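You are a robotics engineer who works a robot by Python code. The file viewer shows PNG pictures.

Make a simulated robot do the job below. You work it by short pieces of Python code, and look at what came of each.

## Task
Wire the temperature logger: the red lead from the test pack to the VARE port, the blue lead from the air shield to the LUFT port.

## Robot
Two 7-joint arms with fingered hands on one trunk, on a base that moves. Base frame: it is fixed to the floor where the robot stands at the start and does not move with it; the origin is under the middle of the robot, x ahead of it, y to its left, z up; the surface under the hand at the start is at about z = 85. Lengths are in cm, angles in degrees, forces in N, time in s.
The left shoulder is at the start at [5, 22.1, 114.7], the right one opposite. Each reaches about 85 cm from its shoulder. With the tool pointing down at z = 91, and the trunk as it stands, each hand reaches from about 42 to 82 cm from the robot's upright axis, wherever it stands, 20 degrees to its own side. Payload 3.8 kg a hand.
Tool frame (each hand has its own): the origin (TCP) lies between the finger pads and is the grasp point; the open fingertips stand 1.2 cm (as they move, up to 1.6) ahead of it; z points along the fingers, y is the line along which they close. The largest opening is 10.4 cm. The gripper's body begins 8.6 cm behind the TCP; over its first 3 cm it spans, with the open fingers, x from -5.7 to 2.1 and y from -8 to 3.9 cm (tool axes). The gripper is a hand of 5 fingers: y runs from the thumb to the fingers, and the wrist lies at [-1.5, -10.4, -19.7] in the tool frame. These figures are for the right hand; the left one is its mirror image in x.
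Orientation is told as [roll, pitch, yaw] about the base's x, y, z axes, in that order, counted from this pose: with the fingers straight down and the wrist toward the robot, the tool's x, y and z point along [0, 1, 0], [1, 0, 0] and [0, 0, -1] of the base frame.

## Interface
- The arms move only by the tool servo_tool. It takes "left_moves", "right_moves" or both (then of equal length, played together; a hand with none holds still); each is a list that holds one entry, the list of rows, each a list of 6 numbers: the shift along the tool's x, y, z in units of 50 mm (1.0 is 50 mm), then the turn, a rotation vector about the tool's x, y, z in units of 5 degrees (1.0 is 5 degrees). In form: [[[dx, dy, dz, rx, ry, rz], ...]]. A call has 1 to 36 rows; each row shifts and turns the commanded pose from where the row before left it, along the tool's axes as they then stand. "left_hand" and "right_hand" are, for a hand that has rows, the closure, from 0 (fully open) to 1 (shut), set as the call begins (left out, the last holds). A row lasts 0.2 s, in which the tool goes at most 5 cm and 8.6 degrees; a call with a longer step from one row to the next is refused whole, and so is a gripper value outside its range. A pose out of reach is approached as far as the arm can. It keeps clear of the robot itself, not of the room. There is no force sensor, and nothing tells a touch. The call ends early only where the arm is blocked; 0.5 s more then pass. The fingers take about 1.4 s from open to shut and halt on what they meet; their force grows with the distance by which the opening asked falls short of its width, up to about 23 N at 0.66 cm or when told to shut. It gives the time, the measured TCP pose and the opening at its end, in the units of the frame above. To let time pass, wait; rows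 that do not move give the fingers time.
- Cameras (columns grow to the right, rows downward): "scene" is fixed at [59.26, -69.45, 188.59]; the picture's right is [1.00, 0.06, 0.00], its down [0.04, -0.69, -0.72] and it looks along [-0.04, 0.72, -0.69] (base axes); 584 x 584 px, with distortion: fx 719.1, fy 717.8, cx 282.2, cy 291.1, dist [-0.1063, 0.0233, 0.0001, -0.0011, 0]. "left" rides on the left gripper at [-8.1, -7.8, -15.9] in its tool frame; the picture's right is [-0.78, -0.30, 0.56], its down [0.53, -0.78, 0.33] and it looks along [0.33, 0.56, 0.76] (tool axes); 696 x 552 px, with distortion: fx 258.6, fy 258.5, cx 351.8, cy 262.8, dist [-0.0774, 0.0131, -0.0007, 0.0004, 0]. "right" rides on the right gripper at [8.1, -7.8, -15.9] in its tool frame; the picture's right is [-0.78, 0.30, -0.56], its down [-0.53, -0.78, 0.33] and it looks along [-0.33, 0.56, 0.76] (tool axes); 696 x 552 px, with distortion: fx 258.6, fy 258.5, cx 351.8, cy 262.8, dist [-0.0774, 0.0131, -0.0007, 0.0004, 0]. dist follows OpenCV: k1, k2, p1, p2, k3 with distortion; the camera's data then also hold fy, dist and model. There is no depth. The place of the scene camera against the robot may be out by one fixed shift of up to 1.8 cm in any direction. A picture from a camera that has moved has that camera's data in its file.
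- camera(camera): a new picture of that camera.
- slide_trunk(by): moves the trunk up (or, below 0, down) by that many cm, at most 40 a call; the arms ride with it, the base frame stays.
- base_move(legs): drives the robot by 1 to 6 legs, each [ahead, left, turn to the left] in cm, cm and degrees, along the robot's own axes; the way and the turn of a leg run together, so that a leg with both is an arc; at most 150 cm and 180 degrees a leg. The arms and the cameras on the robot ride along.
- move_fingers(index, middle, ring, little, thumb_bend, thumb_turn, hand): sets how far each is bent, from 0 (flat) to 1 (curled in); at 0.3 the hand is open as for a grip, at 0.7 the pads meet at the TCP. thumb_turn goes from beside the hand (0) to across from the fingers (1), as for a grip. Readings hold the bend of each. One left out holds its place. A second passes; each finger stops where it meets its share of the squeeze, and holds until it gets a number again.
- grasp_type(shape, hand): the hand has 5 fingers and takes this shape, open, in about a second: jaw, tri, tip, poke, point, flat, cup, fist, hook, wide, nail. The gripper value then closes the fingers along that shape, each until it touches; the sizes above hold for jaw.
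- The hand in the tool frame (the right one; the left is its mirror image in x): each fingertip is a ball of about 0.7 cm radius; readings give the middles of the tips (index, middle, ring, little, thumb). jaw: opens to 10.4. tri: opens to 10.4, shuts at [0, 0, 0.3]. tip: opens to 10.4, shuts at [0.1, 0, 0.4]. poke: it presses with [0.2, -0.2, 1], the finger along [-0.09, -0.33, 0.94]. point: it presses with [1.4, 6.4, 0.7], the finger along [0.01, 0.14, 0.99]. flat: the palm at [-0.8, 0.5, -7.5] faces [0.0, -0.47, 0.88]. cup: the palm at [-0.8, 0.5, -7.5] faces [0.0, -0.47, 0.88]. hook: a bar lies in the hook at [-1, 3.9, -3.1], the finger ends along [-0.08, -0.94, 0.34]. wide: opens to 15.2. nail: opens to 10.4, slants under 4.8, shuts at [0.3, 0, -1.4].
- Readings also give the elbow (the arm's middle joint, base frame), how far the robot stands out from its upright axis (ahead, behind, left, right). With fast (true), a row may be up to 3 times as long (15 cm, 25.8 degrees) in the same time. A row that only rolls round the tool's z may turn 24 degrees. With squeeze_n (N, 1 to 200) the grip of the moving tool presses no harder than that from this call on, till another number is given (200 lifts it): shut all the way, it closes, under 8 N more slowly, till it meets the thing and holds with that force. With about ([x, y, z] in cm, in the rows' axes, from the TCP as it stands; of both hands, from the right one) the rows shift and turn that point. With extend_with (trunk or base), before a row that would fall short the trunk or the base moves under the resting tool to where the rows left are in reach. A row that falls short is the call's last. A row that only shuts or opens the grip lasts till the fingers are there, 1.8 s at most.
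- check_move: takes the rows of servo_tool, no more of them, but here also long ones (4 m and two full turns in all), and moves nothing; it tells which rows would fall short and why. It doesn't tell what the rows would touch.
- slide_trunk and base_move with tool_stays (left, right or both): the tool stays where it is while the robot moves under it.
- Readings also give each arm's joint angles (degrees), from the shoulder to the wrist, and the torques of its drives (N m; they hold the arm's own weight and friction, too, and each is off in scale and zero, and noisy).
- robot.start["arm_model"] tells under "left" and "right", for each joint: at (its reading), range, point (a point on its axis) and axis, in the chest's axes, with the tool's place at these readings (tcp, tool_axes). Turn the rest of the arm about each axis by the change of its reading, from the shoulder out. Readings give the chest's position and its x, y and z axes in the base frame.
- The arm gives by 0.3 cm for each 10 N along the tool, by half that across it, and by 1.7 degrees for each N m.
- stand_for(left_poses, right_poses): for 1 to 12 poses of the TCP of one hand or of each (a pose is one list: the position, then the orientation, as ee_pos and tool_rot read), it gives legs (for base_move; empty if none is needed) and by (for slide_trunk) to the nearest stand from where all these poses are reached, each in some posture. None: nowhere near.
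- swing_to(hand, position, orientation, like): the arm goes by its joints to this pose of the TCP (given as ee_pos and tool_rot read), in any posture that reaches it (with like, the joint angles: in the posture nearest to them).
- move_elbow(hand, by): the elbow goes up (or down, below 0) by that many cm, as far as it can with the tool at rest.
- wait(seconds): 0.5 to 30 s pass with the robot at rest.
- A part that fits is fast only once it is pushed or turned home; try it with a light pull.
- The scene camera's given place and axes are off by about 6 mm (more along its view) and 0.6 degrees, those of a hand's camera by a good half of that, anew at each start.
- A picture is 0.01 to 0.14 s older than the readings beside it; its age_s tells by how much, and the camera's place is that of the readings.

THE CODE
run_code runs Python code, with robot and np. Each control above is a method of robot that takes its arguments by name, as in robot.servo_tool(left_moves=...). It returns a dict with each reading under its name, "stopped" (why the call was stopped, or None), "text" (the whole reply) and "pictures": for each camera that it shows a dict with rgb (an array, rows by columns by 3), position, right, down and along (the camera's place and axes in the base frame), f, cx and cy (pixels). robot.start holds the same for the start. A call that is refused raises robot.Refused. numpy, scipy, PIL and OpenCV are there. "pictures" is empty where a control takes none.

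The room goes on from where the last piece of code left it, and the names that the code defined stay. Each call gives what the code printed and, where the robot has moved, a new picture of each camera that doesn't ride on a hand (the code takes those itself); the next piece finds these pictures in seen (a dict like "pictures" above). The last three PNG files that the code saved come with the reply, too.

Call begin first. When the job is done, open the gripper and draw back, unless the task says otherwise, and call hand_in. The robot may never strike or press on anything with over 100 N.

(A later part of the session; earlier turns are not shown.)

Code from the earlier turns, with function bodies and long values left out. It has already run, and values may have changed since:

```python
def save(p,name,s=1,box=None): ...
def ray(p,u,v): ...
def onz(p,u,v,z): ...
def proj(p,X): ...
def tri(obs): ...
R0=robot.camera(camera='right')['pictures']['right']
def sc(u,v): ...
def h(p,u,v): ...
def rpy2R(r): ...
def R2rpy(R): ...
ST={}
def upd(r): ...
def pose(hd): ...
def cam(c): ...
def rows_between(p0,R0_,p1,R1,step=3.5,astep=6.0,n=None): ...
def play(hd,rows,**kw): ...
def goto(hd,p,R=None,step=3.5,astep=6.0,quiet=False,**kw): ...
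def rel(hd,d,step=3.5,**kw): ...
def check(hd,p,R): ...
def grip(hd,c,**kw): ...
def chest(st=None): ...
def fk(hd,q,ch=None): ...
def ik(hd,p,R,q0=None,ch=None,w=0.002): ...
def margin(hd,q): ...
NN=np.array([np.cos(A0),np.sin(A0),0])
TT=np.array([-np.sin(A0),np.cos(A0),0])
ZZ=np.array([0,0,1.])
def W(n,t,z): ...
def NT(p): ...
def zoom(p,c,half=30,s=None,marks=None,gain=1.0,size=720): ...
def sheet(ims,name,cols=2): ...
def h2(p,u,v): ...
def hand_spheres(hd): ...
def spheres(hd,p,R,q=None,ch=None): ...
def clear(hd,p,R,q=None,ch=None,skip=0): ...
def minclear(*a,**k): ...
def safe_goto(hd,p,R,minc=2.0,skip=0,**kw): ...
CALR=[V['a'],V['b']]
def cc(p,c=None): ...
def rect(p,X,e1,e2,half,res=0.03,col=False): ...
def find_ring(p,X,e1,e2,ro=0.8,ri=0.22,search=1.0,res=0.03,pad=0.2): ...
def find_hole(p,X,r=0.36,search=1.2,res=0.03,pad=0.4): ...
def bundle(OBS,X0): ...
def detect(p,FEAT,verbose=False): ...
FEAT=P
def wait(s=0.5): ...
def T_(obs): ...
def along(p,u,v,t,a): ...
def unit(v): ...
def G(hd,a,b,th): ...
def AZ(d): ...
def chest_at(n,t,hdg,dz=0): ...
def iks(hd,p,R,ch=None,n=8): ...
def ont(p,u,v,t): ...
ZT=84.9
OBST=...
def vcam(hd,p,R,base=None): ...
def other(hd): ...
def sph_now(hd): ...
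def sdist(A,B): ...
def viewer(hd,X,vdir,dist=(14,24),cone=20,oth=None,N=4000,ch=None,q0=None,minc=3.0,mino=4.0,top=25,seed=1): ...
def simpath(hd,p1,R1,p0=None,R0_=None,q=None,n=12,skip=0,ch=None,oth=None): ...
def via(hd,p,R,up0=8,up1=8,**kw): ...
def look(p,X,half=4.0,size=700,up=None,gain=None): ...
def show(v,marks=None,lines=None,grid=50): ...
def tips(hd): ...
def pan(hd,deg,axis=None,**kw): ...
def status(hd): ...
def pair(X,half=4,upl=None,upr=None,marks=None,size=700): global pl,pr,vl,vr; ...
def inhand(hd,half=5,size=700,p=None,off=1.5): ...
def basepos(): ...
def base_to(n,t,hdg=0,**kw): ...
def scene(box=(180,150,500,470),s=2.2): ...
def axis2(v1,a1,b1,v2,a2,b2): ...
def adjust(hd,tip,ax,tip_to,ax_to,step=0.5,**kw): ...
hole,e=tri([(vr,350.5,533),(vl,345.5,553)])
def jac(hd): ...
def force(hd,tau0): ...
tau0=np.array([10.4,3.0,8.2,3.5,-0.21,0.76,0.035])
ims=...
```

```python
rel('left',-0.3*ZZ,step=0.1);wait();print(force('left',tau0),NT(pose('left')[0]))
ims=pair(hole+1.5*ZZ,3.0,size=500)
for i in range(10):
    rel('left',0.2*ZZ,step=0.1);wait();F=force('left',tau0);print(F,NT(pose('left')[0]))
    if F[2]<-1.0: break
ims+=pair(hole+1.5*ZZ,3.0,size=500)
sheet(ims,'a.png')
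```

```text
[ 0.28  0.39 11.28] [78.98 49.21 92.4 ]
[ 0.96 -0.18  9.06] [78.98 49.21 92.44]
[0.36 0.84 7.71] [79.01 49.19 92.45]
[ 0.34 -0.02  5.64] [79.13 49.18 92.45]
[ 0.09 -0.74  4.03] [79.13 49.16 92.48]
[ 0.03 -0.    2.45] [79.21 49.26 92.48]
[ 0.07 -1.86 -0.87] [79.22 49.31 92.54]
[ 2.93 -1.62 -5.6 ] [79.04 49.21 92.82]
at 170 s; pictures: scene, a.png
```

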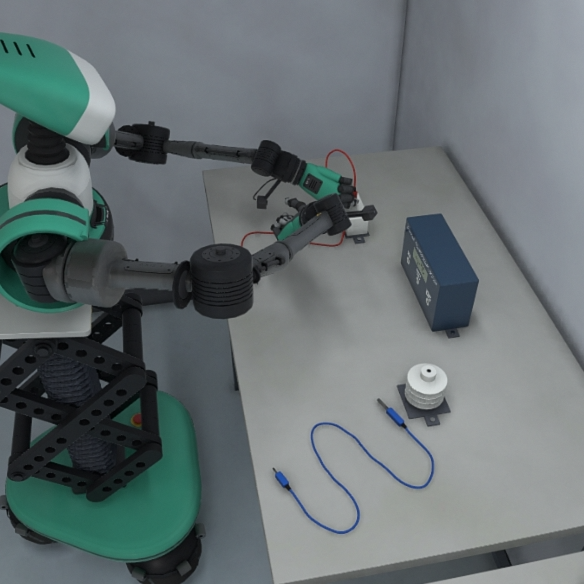

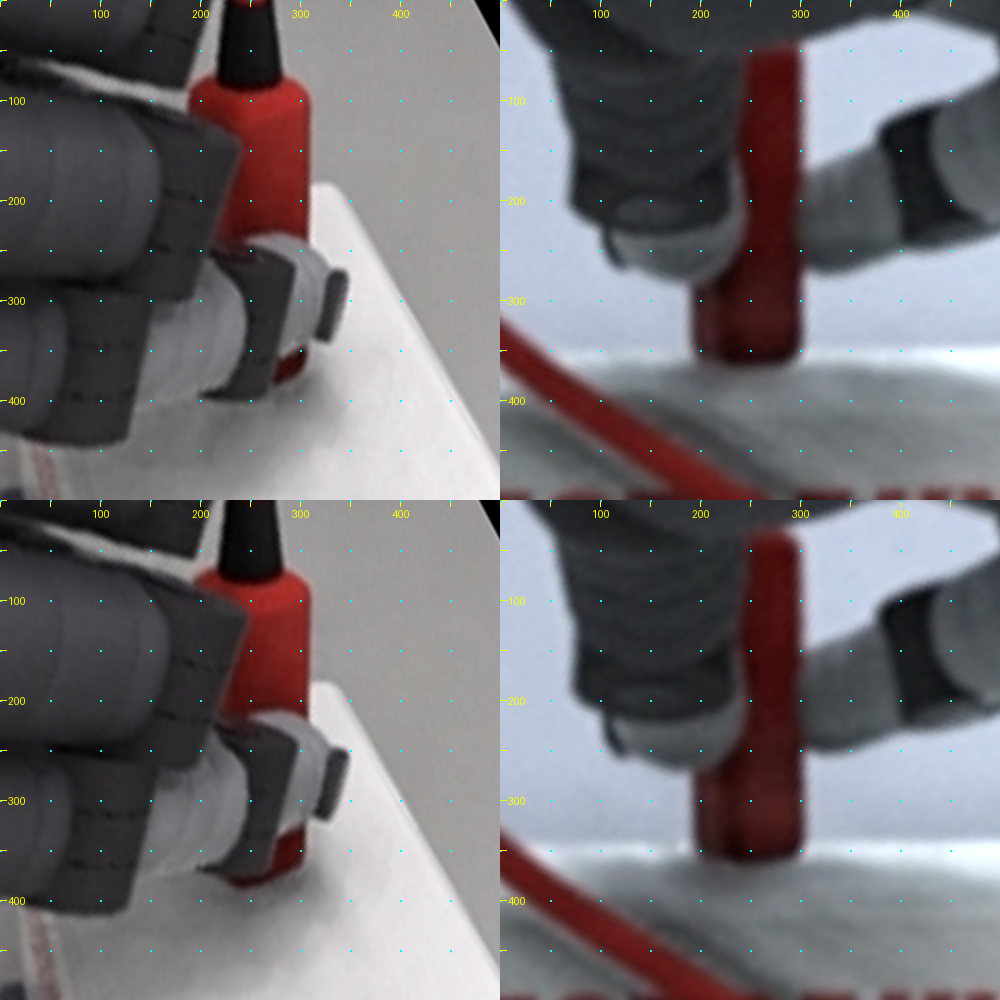

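```python
for i in range(10):
    rel('left',-0.25*ZZ,step=0.1);wait();F=force('left',tau0);print(F,NT(pose('left')[0]))
    if F[2]>10: break
ims=pair(hole+1.5*ZZ,3.0,size=500)
for i in range(10):
    rel('left',0.2*ZZ,step=0.1);wait();F=force('left',tau0);print(F,NT(pose('left')[0]))
    if F[2]<3.5: break
grip('left',0.62);wait();status('left')
ims+=pair(hole+1.5*ZZ,3.0,size=500)
sheet(ims,'a.png')
```

```text
[-0.07 -1.15 -2.43] [79.23 49.27 92.66]
[ 0.49 -1.3   2.2 ] [78.99 49.23 92.57]
[ 1.03 -1.74  3.97] [79.03 49.19 92.5 ]
[ 0.75 -1.19  6.4 ] [79.02 49.17 92.46]
[ 0.28 -0.72  8.88] [79.04 49.22 92.5 ]
[-0.04 -1.12 11.01] [78.92 49.31 92.28]
[-0.69 -0.26  8.1 ] [78.95 49.3  92.32]
[-1.48 -0.26  7.48] [79.09 49.14 92.45]
[ 0.69 -1.18  5.31] [79.08 49.16 92.48]
[-0.73 -0.85  3.42] [79.01 49.17 92.48]
[79.09 49.25 92.12] [62.3, 1.4, -56.7] w 4.04 [-0.02, 2.74, 0.38] [0.0, -2.76, 0.34] [10.14, 2.96, 8.05, 3.89, -0.11, 0.74, 0.09]
at 185 s; pictures: scene, a.png
```

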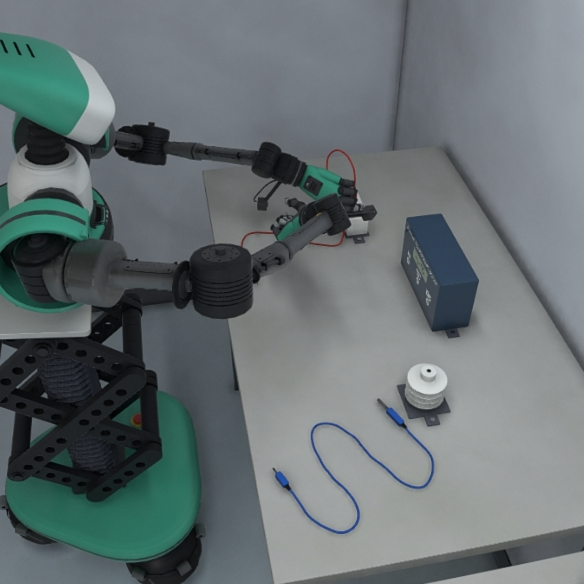

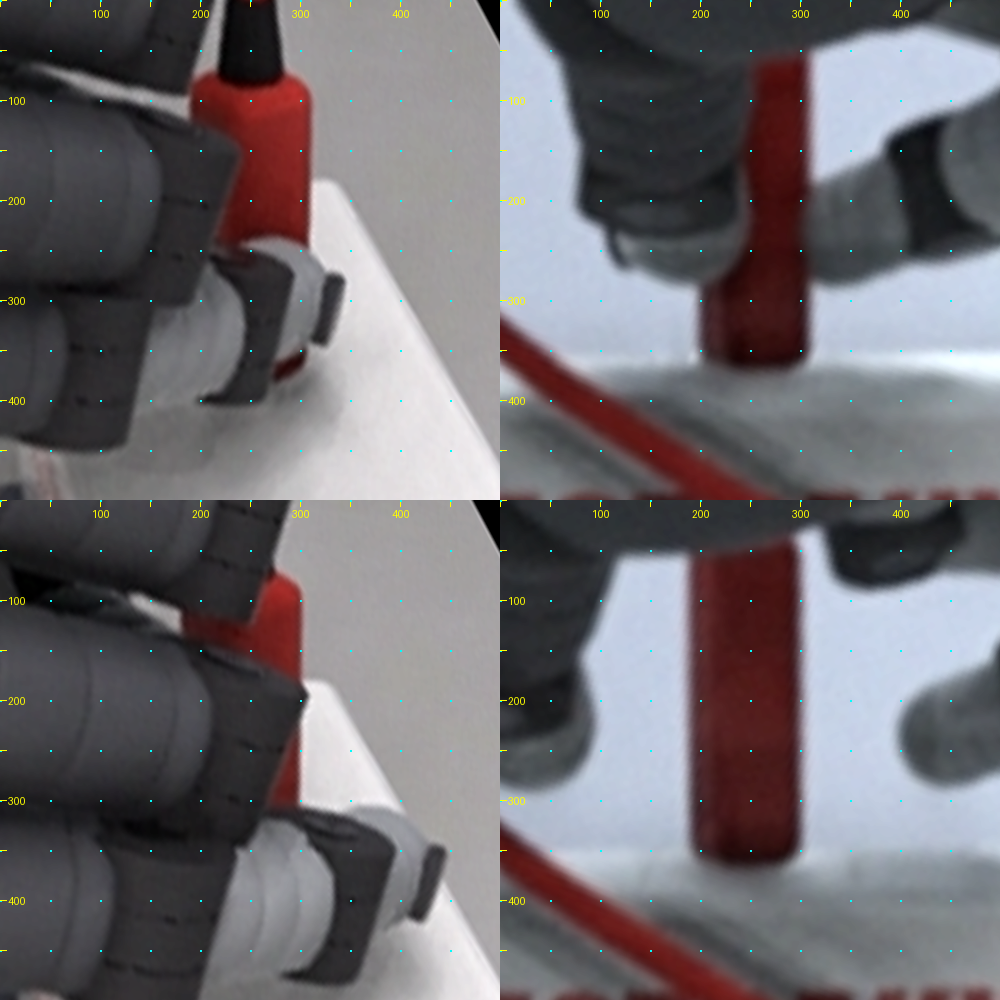

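```python
p,R=pose('right');safe_goto('right',p+W(0,-18,5),R)
p,R=pose('left')
goto('left',p-4*AZ(20)+1.2*ZZ,R,step=0.7);a=scene((230,120,430,320),3.5)
grip('left',0.75)
goto('left',p-12*AZ(15)+5*ZZ,R,step=1.0);wait();b=scene((230,120,430,320),3.5)
sheet([a,b]+pair(W(75,50,95),14),'a.png')
```

```text
right at [ 55.34  37.05 102.55] [-78.6, 77.3, -142.0] err [-0.1  -0.09  0.04] 0.5 q [108.2, 50.0, -105.7, 82.6, -30.4, 79.3, -74.6] w 2.07
left at [62.26 64.07 93.4 ] [62.5, 1.4, -56.7] err [-0.03  0.17  0.07] 0.2 q [44.2, 43.7, -44.0, 111.0, 19.8, -45.5, -34.5] w 4.04
left at [55.18 60.26 97.14] [62.5, 1.2, -56.6] err [ 0.12 -0.15  0.01] 0.3 q [39.8, 48.0, -41.3, 129.5, 16.4, -57.9, -28.0] w 2.4
at 192 s; pictures: scene, a.png
```

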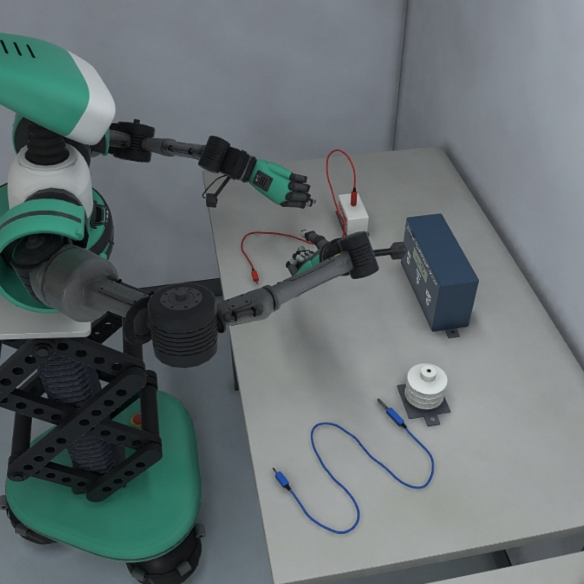

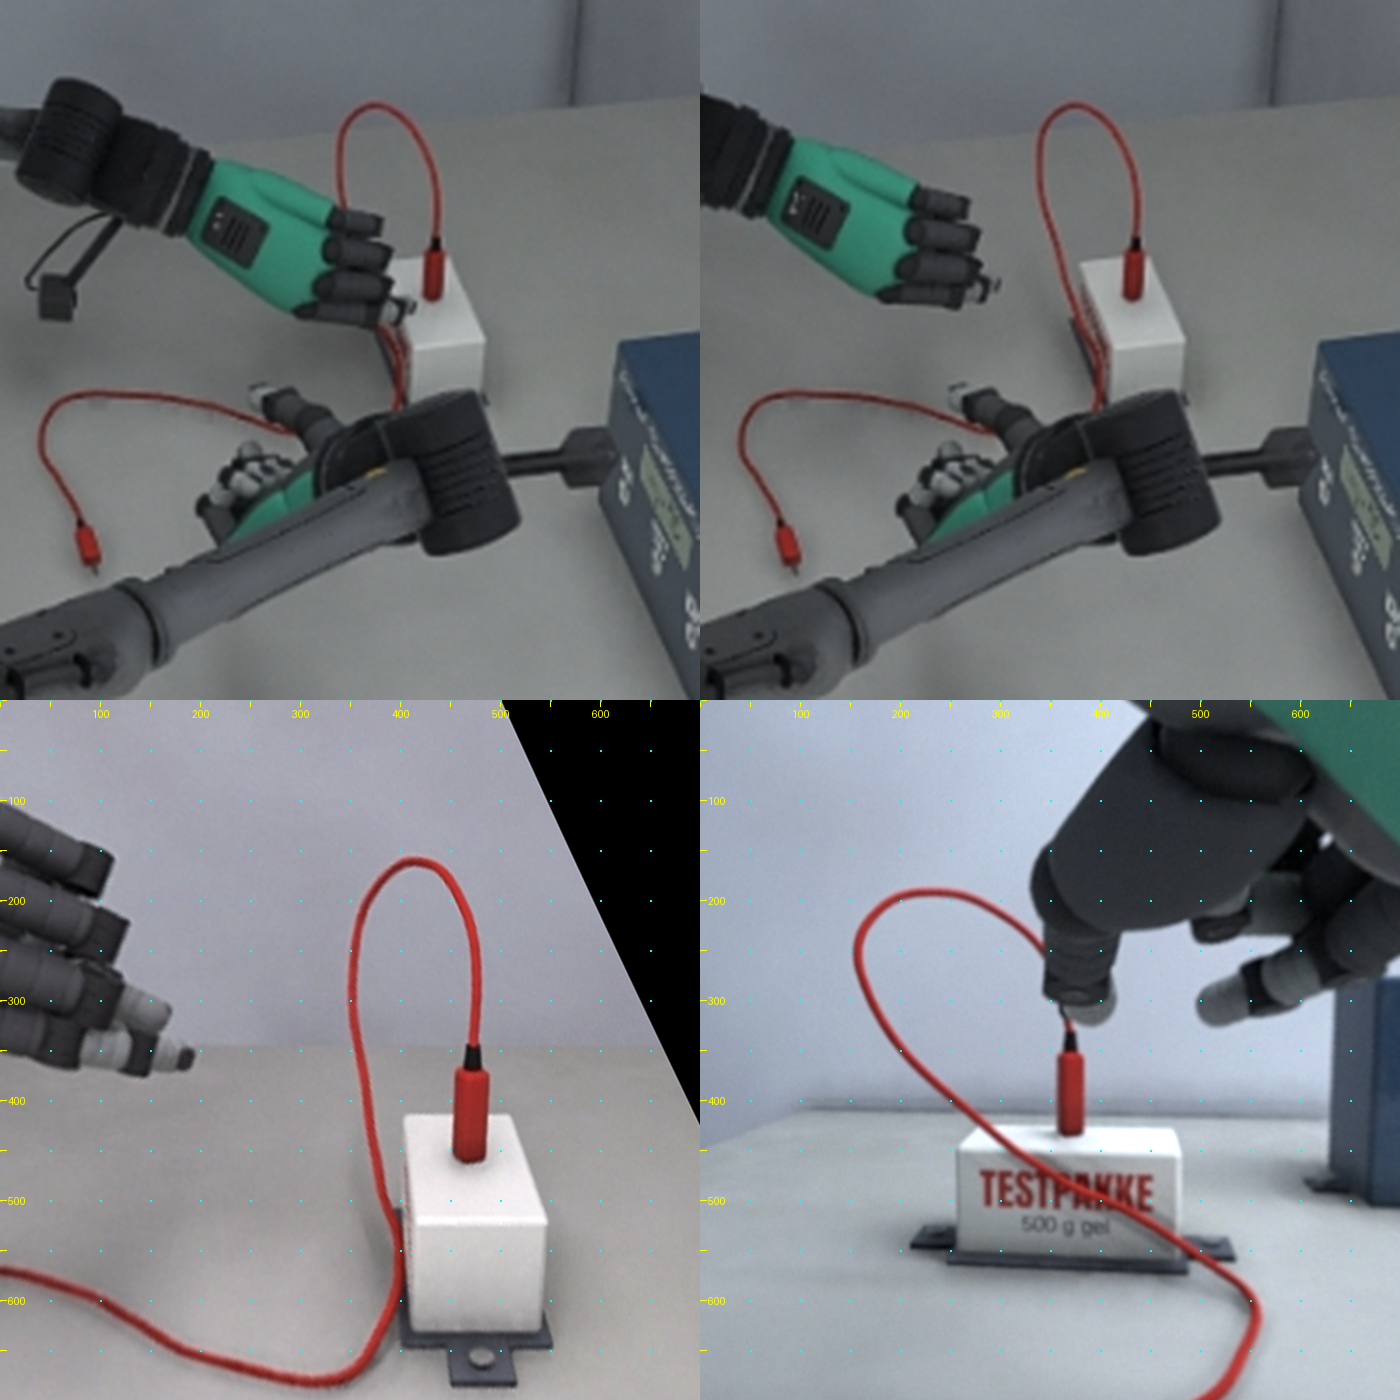

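```python
Ri=G('left',AZ(0),-ZZ,30);pi_=FEAT['VARE']-1.6*NN+0.4*ZZ
Rj=G('left',AZ(-85),-ZZ,30);pj=W(53.5,34,86.3)
for b in [(14,-10,0),(15,-5,0),(15,0,-10),(15,5,-20),(15,-10,-10),(15,-15,0),(15,10,-30)]:
    ch=chest_at(*b);q,e=ik('left',pj,Rj,[60,40,-40,90,50,-80,30],ch)
    q2,e2,w=simpath('left',pi_,Ri,pj+6*ZZ,Rj,q,ch=ch,skip=9,oth=(np.zeros((1,3)),np.zeros(1)))
    print(b,q.round(0),round(e,2),q2.round(0),e2,w)
```

```text
(14, -10, 0) [  86.  110. -101.  108.  129.  -32.  -16.] 0.01 [ 86.  28. -84.  65.  34. -90. 139.] 0.0 ('logger', (3.2, 9))
(15, -5, 0) [ 82. 112. -99. 119. 120. -26.  -4.] 0.01 [ 87.  23. -86.  66.  35. -93. 144.] 0.0 ('logger', (3.2, 9))
(15, 0, -10) [  89.  129. -109.  130.  107.  -24.    5.] 0.0 [  96.   33. -101.   76.   48.  -95.  156.] 0.0 ('logger', (3.2, 9))
(15, 5, -20) [ 48. 137. -95. 138.  62.  10.  61.] 0.0 [  68.   39.  -60.   83.   20. -111.  145.] 2.11 ('logger', (3.2, 9))
(15, -10, -10) [ 107.  132. -113.  112.  117.  -43.  -14.] 0.0 [ 100.   47. -107.   82.   49.  -87.  153.] 0.0 ('logger', (3.2, 9))
(15, -15, 0) [  4.  29.  51.  99.  67. -96. -13.] 0.0 [ 52.   1.  -4.  70. -35. -87.  96.] 0.0 ('table', (3.1, 16))
(15, 10, -30) [  53.  144. -109.  141.   60.   15.   60.] 1.34 [-63. 135.  50.  87.  70. -92. 169.] 4.64 ('logger', (3.2, 9))
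at 192 s; pictures: none, as the robot has not moved
```

```python
print('sign',[(NT(x),e) for x,e in [T_([(CALR[0],629,184.5),(CALR[8],573,100),(R0|{'name':'right'},459,145.5)]),T_([(CALR[0],680,280),(CALR[8],648,231),(R0|{'name':'right'},528,207.5)])]])
OBST['sign']=([80,-90,80],[114,-36,112]);OBST['table2']=([44,-150,70],[114,-35,89]);OBST['stuff']=([48,-150,70],[114,-60,105])
OBST['redloop']=([73,47,ZT],[82,62,104])
safe_goto('right',W(60,5,113),rpy2R([0,-10,13.3+50]))
safe_goto('left',W(60,55,112),rpy2R([0,-10,13.3-10]))
print(ST['stands out'],NT(ST['right_elbow']))
```

```text
sign [(array([105.83, -44.55, 111.25]), [0.16, 0.2, 0.05]), (array([105.85, -86.22, 111.2 ]), [0.26, 0.13, 0.15])]
NOT MOVED 6.51 ('table', (13.5, 4)) right hand would fall short: row 23, 24, 25, 26 (row 23: joint 7 at its end (1 is at the shoulder); short by 0.6 cm and 5.0 degrees; another posture of the arm reaches the last pose; with extend_with the robot looks for a place from which the rows are in reach)
right fingertips at the last pose, as now bent (base frame): [[58.0, 20.1, 112.9], [57.4, 17.2, 117.6], [58.7, 16.0, 118.4], [59.6, 15.3, 
left at [ 45.74  67.38 112.05] [0.1, -9.7, 3.1] err [0.   0.05 0.05] 0.4 q [59.0, 46.7, -13.4, 126.8, 56.5, -105.3, 31.5] w 2.4
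[60.6, 39.0, 50.8, 49.8] [ 38.35  -9.32 117.2 ]
at 195 s; pictures: scene
```

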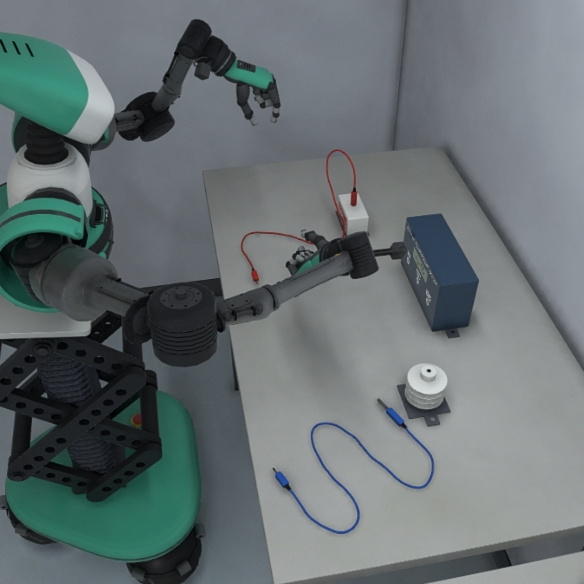

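```python
r=safe_goto('right',W(60,15,113),rpy2R([0,-10,13.3]))
if r:
    print(ST['stands out'],NT(ST['right_elbow']))
    base_to(14.5,-10);wait()
    pl=cam('left');pr=cam('right')
    for p in(pl,pr): detect(p,FEAT,True)
    save(pl,'a.png',1.5)
```

```text
right at [ 54.91  28.37 113.09] [-0.4, -10.2, 13.5] err [-0.03 -0.03  0.09] 0.5 q [142.2, 64.1, -106.1, 127.4, -102.8, 76.1, -115.2] w 2.07
[51.5, 39.0, 50.9, 54.0] [ 29.09 -14.11 124.68]
base [ 15.01 -10.63   0.6 ] L [ 61.96  11.94 112.04] R [ 62.3  -28.08 113.05]
   DOR 0.43 [ 0.71 -0.16]
   LUFT 0.03 [-0.7  -0.34]
   VARE 0.92 [-0.22  0.23]
   pack 0.59 [0.36 0.24]
   shield 0.98 [ 0.09 -0.09]
   LUFT 0.96 [0.02 0.05]
   VARE 0.95 [0.08 0.05]
   shield 0.99 [-0.03  0.15]
at 204 s; pictures: scene, a.png
```

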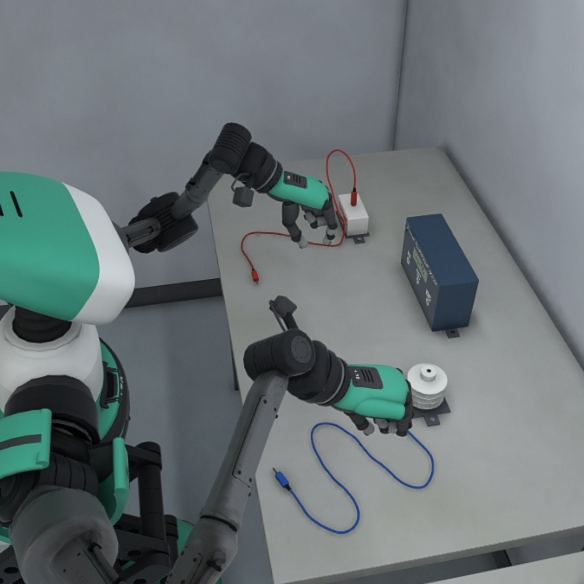

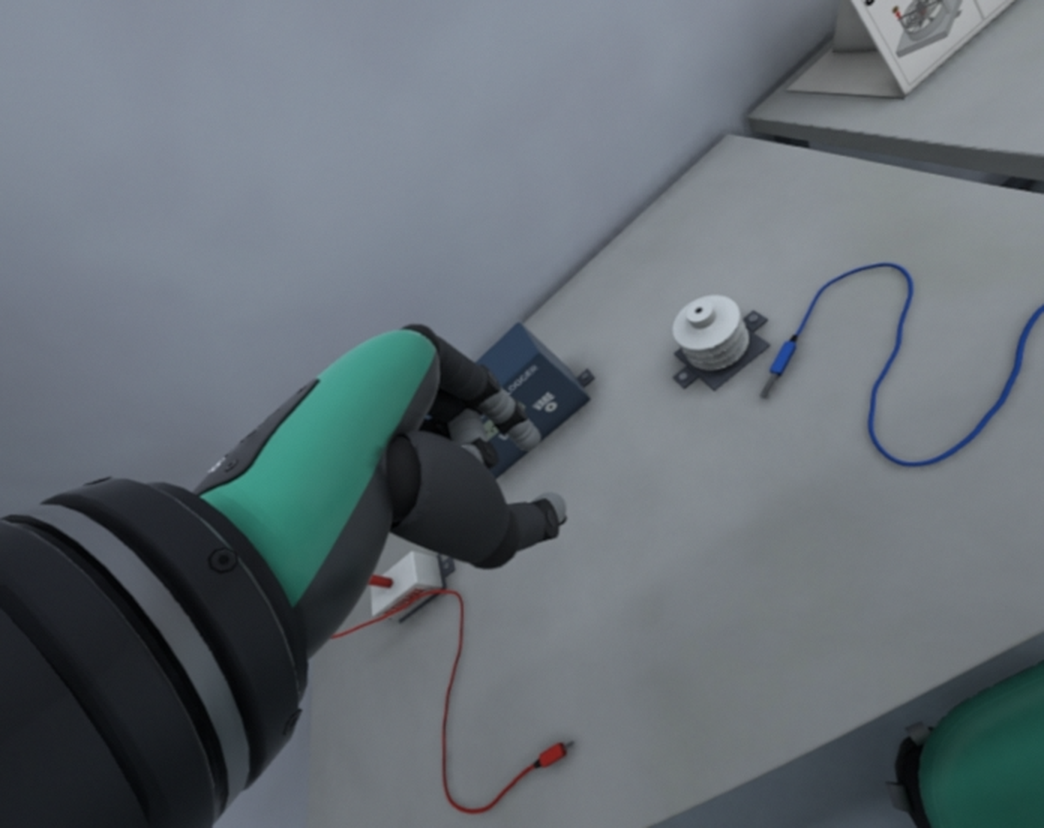

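```python
t=onz(*h(cc(pl),573,743),85.5);j=onz(*h(cc(pl),535,766),85.5)
a=unit(t-j);az=np.degrees(np.arctan2(a@TT,a@NN));print(NT(t),NT(j),az)
Rj=G('left',a,-ZZ,30);pj=(t+j)/2-0.6*a;pj[2]=86.25
print(simpath('left',pj+8*ZZ,Rj))
r=safe_goto('left',pj+8*ZZ,Rj)
if r:
    wait();pl=cam('left');J1=look(pl,(t+j)/2,4,up=-a);show(J1,[t,j]).save('a.png')
```

```text
[54.2  31.94 85.5 ] [53.96 37.01 85.5 ] -87.29659420790998
(array([   7.77,   34.07,   47.22,  107.55,   71.23, -101.22,   -0.83]), 0.0, ('table', (8.3, 0)))
left at [44.24 46.56 94.19] [-29.7, 0.0, 16.3] err [-0.29 -0.01 -0.06] 0.4 q [1.5, 38.0, 47.0, 108.2, 76.0, -95.6, 0.9] w 2.4
at 207 s; pictures: scene, a.png
```

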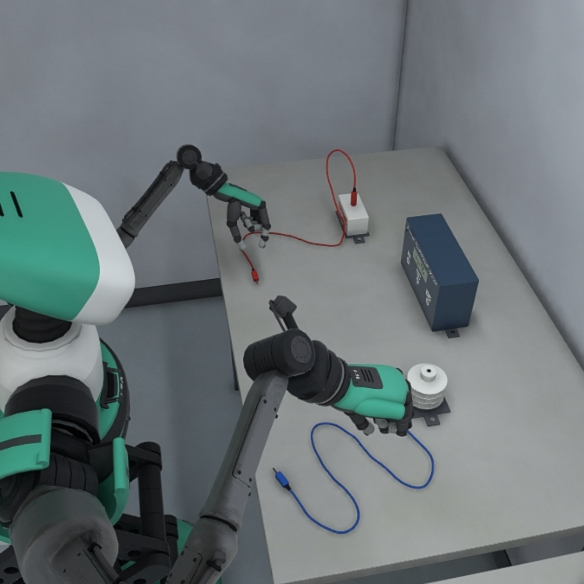

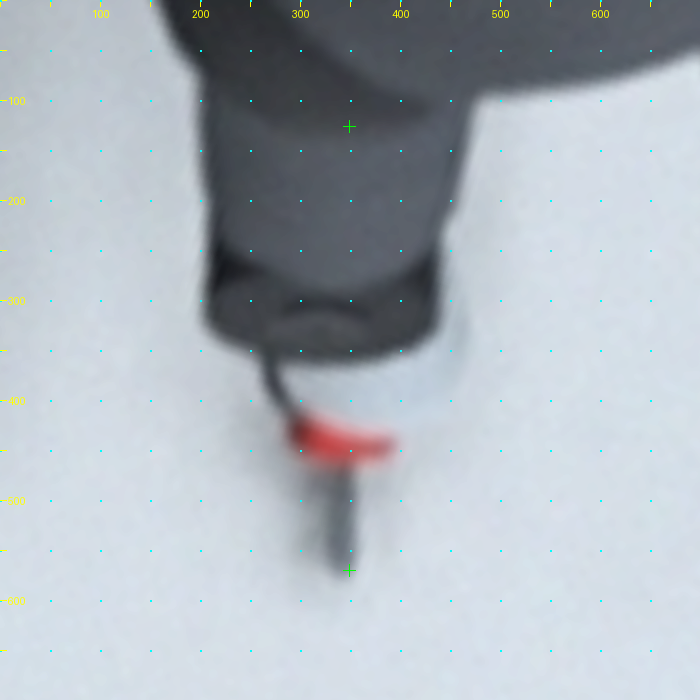

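```python
grip('left',0.72)
print(NT(ST['left_elbow']))
goto('left',pj+1.0*ZZ,Rj,step=1.5);wait();status('left');print(NT(ST['left_elbow']))
pl=cam('left');J1=look(pl,(t+j)/2,4,up=-a);show(J1,[t,j,*tips('left')[[0,4]]]).save('a.png')
```

```text
[18.8  31.64 92.94]
left at [44.66 46.48 87.2 ] [-30.1, 0.1, 15.7] err [ 0.13 -0.09 -0.05] 0.3 q [-1.6, 32.5, 43.7, 104.3, 72.8, -89.3, -7.3] w 2.71
[54.15 34.96 87.22] [-30.1, 0.1, 15.7] w 2.71 [-0.06, 2.15, 0.43] [0.04, -2.11, 0.37] [3.65, 9.76, 4.69, 4.65, 0.6, 0.44, 0.02]
[17.39 29.4  91.41]
at 209 s; pictures: scene, a.png
```

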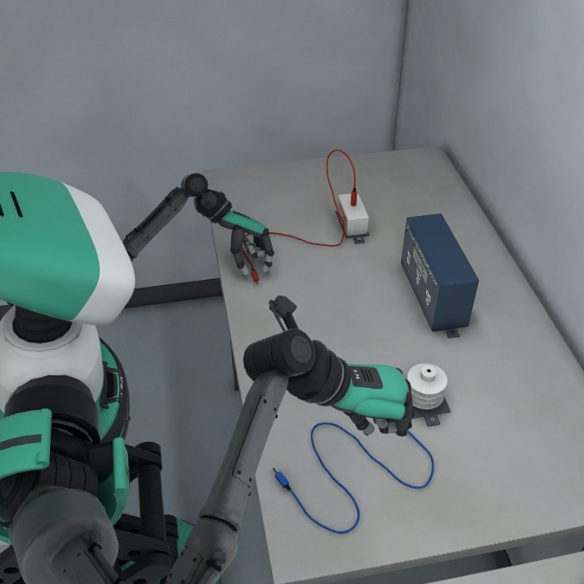

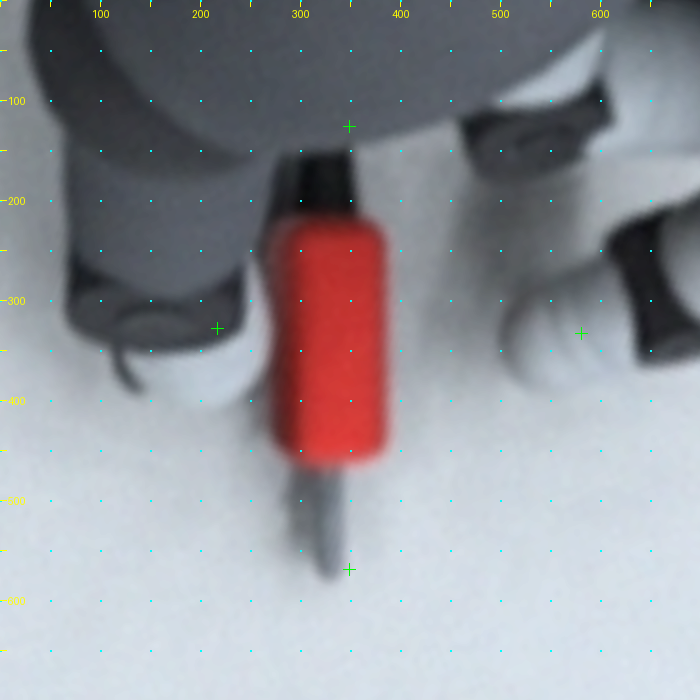

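```python
c=onz(J1,328,342,85.45);t=onz(J1,329,578,85.45);print(NT(c),NT(t),np.linalg.norm(c-t))
pj=c-0.45*a;pj[2]=86.5
goto('left',pj,Rj,step=0.5);wait();status('left')
tau0=np.array(ST['left_joint torques'])
def touch(hd,tau0,thr=1.2,st=0.1,n=8):
    for i in range(n):
        rel(hd,-st*ZZ);wait();F=force(hd,tau0);print(F,NT(pose(hd)[0]),ST[hd+'_width'])
        if F[2]>thr: return True
    return False
touch('left',tau0)
pl=cam('left');J1=look(pl,c,4,up=-a);show(J1,[t,c,*tips('left')[[0,4]]]).save('a.png')
```

```text
[53.83 34.55 85.45] [53.97 31.84 85.45] 2.717280006863868
left at [44.32 46.51 86.44] [-30.1, 0.1, 15.7] err [ 0.01  0.07 -0.06] 0.3 q [-2.2, 32.0, 44.0, 103.9, 72.7, -88.9, -8.3] w 2.71
[53.84 35.06 86.46] [-30.1, 0.1, 15.7] w 2.71 [-0.06, 2.15, 0.43] [0.04, -2.11, 0.37] [3.81, 9.93, 4.47, 4.54, 0.56, 0.48, 0.0]
[ 0.1   0.25 -0.32] [53.95 35.14 86.45] 2.71
[-0.1   0.14  0.19] [53.9  34.9  86.39] 2.71
[0.34 0.06 0.32] [53.83 34.91 86.27] 2.82
[-0.26  0.35  2.12] [53.83 34.92 86.24] 2.88
at 215 s; pictures: scene, a.png
```

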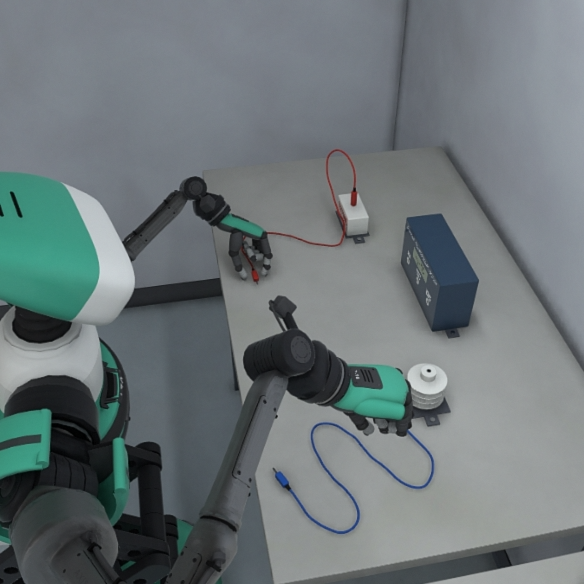

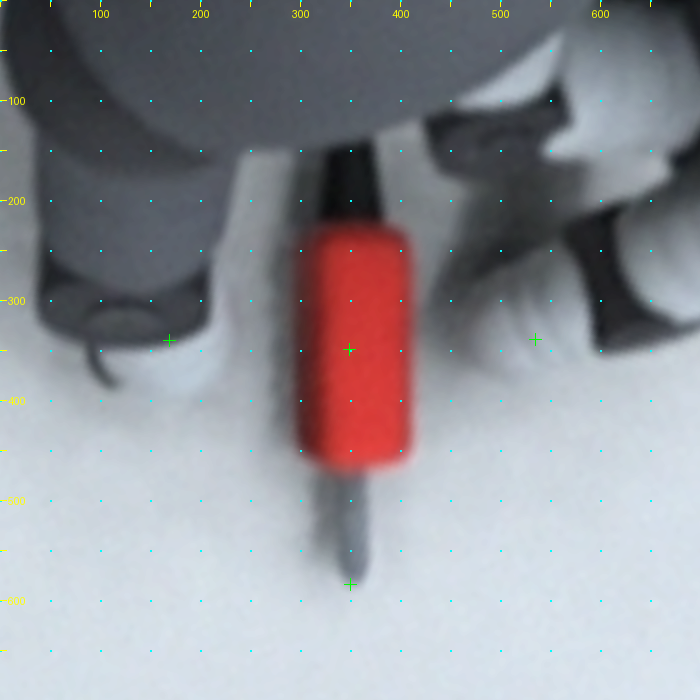

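```python
grip('left',1.0,squeeze_n=10);wait();status('left')
H0=inhand('left',4,off=0.8)
rel('left',2*ZZ,step=0.5);wait(3);status('left')
H1=inhand('left',4,off=0.8)
sheet([show(H0),show(H1)],'a.png')
```

```text
[53.83 35.04 86.14] [-30.1, 0.1, 15.7] w 0.55 [-0.09, 0.69, 0.43] [-0.15, -1.31, 0.33] [2.94, 8.82, 4.17, 4.12, 0.29, 0.5, -0.21]
[53.93 34.92 88.17] [-30.1, 0.1, 15.7] w 0.46 [-0.1, 0.9, 0.48] [-0.14, -1.43, 0.24] [3.8, 10.0, 4.47, 4.87, 0.58, 0.49, -0.03]
at 220 s; pictures: scene, a.png
```

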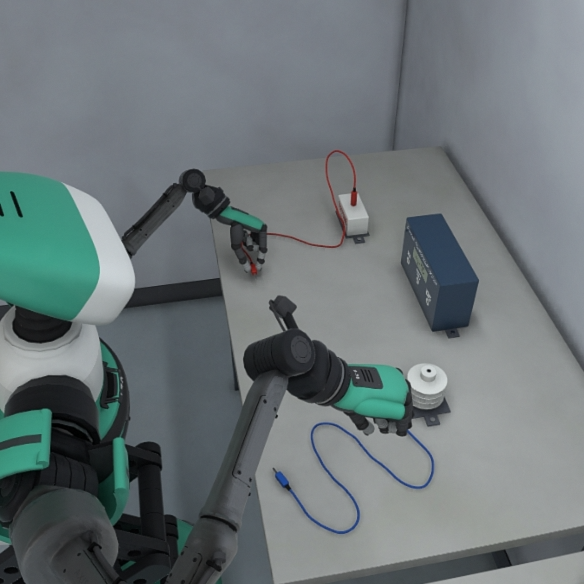

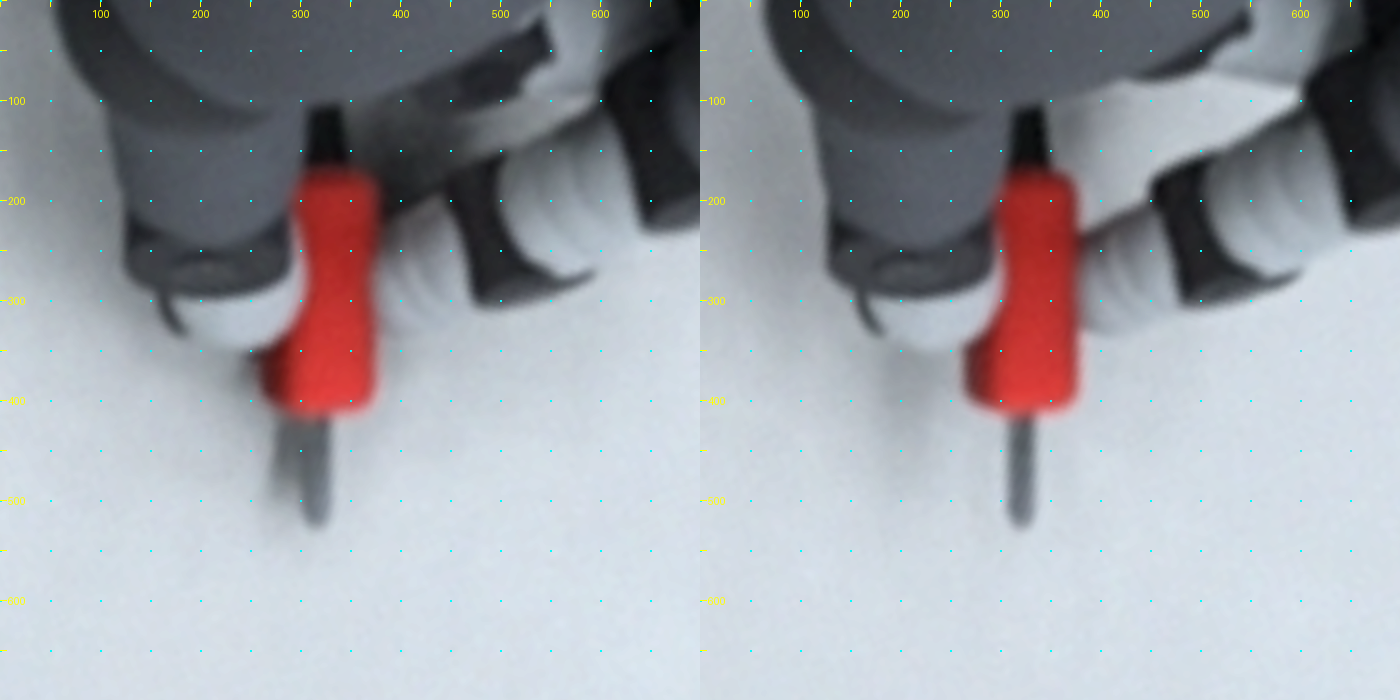

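```python
grip('left',1.0,squeeze_n=18);wait(1);status('left')
H2=inhand('left',4,off=0.8)
rel('left',4*ZZ,step=1.0)
r=safe_goto('left',W(60,24,93),G('left',AZ(-55),-ZZ,30),step=1.5,astep=4);print(NT(ST['left_elbow']))
wait();H3=inhand('left',4,off=0.8)
sheet([show(H2),show(H3)],'a.png')
print(simpath('left',W(76,16.3,92),Ri))
```

```text
[53.93 34.92 88.17] [-30.1, 0.1, 15.7] w 0.58 [-0.08, 0.93, 0.35] [-0.21, -1.28, 0.29] [3.74, 10.05, 4.46, 4.59, 0.57, 0.48, 0.04]
left at [52.96 37.13 93.16] [-30.3, -0.3, 48.6] err [ 0.09 -0.03  0.16] 0.5 q [2.0, 25.9, 25.4, 133.2, 34.7, -86.1, 45.9] w 0.7
[19.21 26.   88.83]
(array([  40.98,    6.3 ,  -15.46,   95.53,  -29.66, -104.64,   98.62]), 0.0, ('table', (3.7, 16)))
at 227 s; pictures: scene, a.png
```

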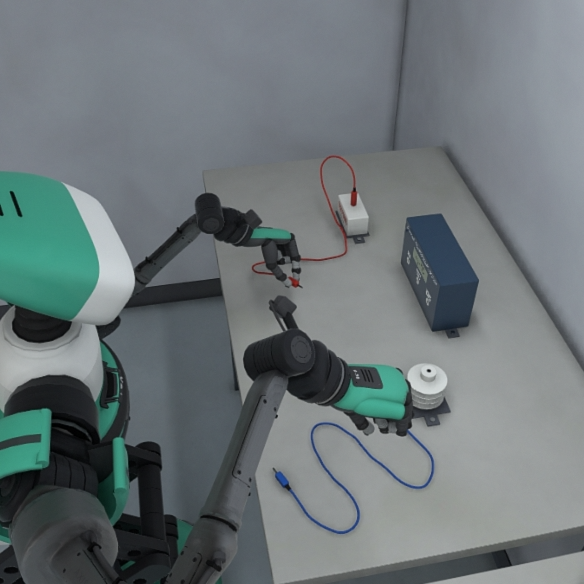

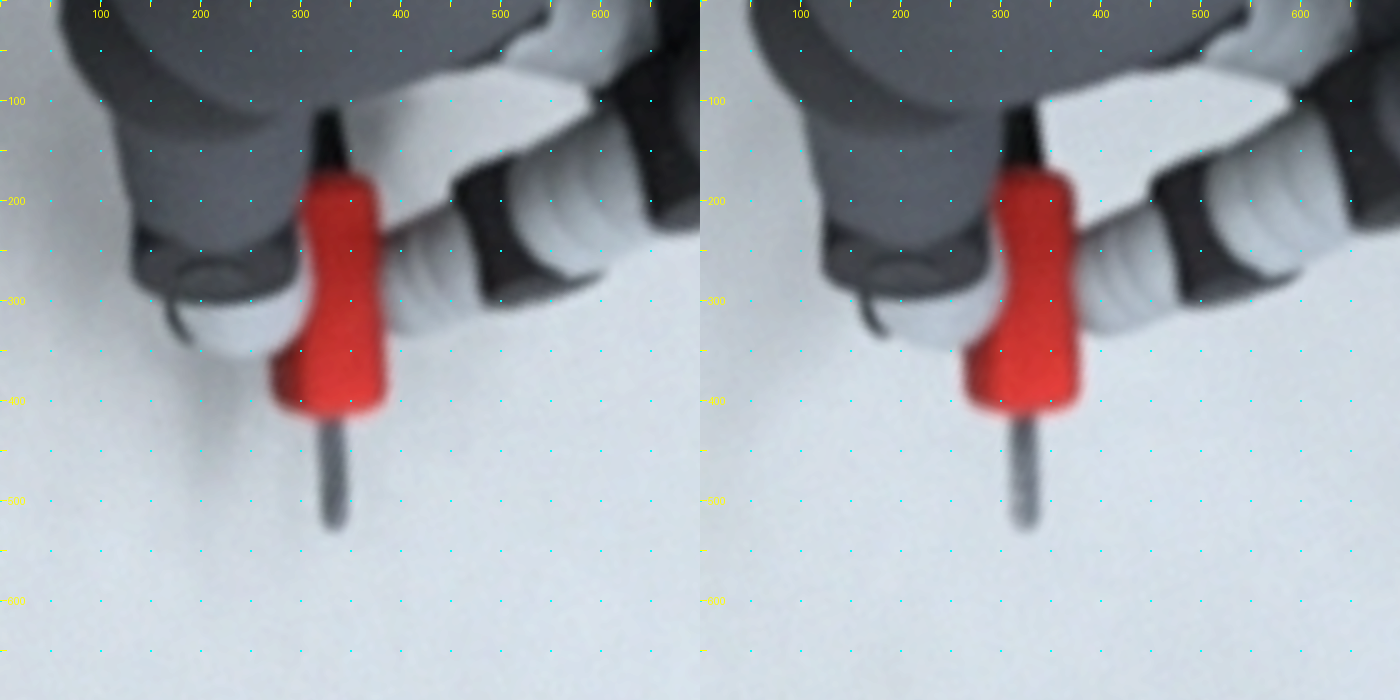

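```python
r=upd(robot.move_elbow(hand='left',by=20));print(NT(ST['left_elbow']),ST['left_joint angles'],NT(pose('left')[0]))
print(simpath('left',W(76,16.3,92),Ri))
r=safe_goto('left',W(68,19,93),G('left',AZ(-25),-ZZ,30),step=1.5,astep=4);print(NT(ST['left_elbow']))
r=safe_goto('left',W(78,16.3,91),Ri,step=1.5,astep=4);print(NT(ST['left_elbow']))
wait();pl=cam('left');save(pl,'a.png',1.5)
```

```text
[ 14.92  40.51 108.98] [-47.6, 72.3, 50.5, 133.6, 50.9, -52.7, 83.3] [60.23 23.94 93.1 ]
(array([-63.  , 142.89,  56.19,  95.92,  59.88, -85.99, 162.27]), 0.0, ('table', (6.0, 0)))
left at [61.87 34.19 92.98] [-29.9, 0.3, 78.4] err [ 0.06  0.06 -0.02] 0.3 q [-50.0, 115.3, 46.1, 124.2, 44.3, -73.3, 144.7] w 0.7
[ 32.75  37.41 120.17]
left at [72.15 33.81 90.9 ] [-29.8, -0.4, 103.6] err [-0.01  0.   -0.1 ] 0.5 q [-64.3, 146.4, 54.6, 90.1, 60.9, -83.3, 161.4] w 0.7
[ 44.64  26.26 120.18]
at 235 s; pictures: scene, a.png
```

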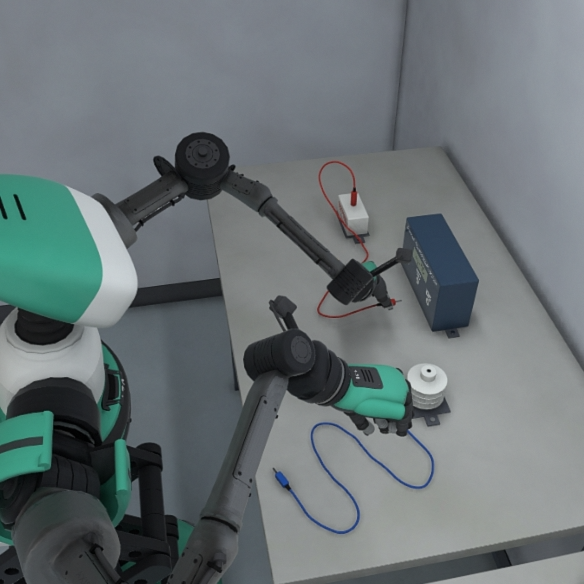

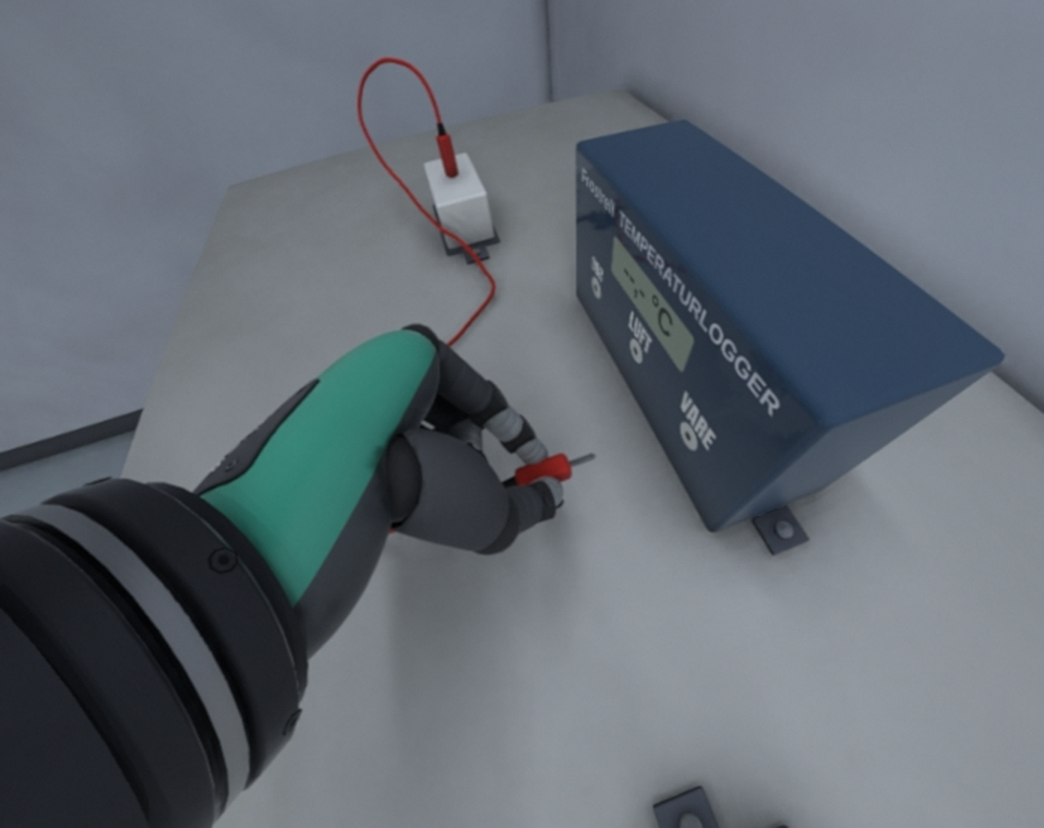

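```python
r=safe_goto('left',W(68,19,93),G('left',AZ(-25),-ZZ,30),step=1.5,astep=4)
r=safe_goto('left',W(60,24,93),G('left',AZ(-55),-ZZ,30),step=1.5,astep=4);print(NT(ST['left_elbow']))
r=upd(robot.move_elbow(hand='left',by=-18));print(NT(ST['left_elbow']),ST['left_joint angles'],NT(pose('left')[0]))
print(simpath('left',W(66,20,94),G('left',AZ(-35),-ZZ,30)))
```

```text
left at [61.68 34.15 92.95] [-29.7, 0.2, 78.4] err [-0.13  0.02 -0.05] 0.4 q [-48.1, 115.6, 44.2, 124.7, 44.6, -72.9, 145.4] w 0.58
left at [52.96 37.2  92.94] [-30.3, -0.2, 48.2] err [ 0.09  0.04 -0.06] 0.4 q [-41.3, 70.2, 45.0, 133.4, 50.8, -54.3, 80.5] w 0.58
[ 14.61  39.98 107.59]
[18.23 28.57 90.1 ] [-0.7, 32.0, 25.3, 133.5, 38.3, -83.2, 50.4] [60.13 24.03 93.  ]
(array([ 17.82,  29.51,   1.01, 129.3 ,  10.16, -95.37,  75.33]), 0.0, ('table', (7.1, 1)))
at 242 s; pictures: scene
```

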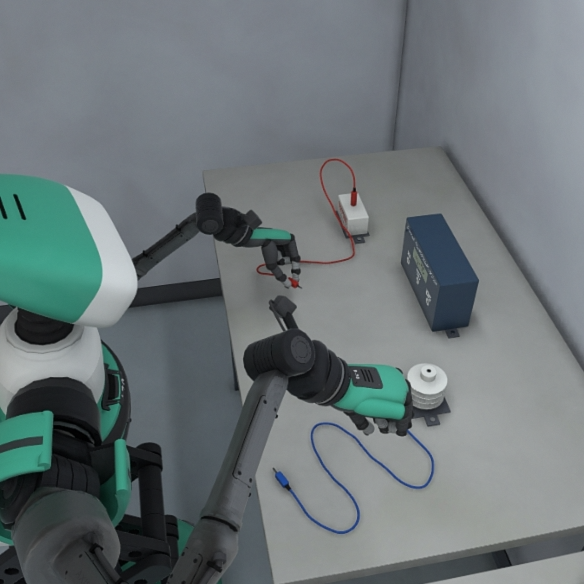

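```python
r=safe_goto('left',W(69,19,94),G('left',AZ(-35),-ZZ,30),step=1.5,astep=4);print(NT(ST['left_elbow']))
r=upd(robot.move_elbow(hand='left',by=12));print(NT(ST['left_elbow']),ST['left_joint angles'],NT(pose('left')[0]))
s=simpath('left',W(80,16.3,91),Ri);print(s)
if s[0][0]>20 and s[2][1][0]>3:
    r=safe_goto('left',W(80,16.3,90.8),Ri,step=1.5,astep=4);print(NT(ST['left_elbow']))
wait();H3=inhand('left',4,off=0.8);show(H3).save('a.png')
```

```text
left at [62.7  34.26 94.23] [-30.0, 0.1, 68.2] err [-0.08 -0.1   0.23] 0.1 q [24.2, 28.7, -3.7, 123.5, 8.9, -94.9, 76.3] w 0.38
[29.23 25.96 90.44]
[ 29.57  36.9  101.71] [36.3, 61.0, -27.3, 123.6, 29.2, -84.8, 104.7] [68.88 19.05 94.02]
(array([  59.51,   26.11,  -43.99,   84.18,    2.87, -104.65,  122.69]), 0.0, ('table', (5.0, 0)))
left at [74.26 34.22 90.72] [-29.9, 0.1, 103.0] err [ 0.16 -0.05 -0.08] 0.3 q [59.4, 25.9, -43.8, 84.0, 2.8, -104.4, 122.4] w 0.57
[41.92 23.01 99.  ]
at 249 s; pictures: scene, a.png
```

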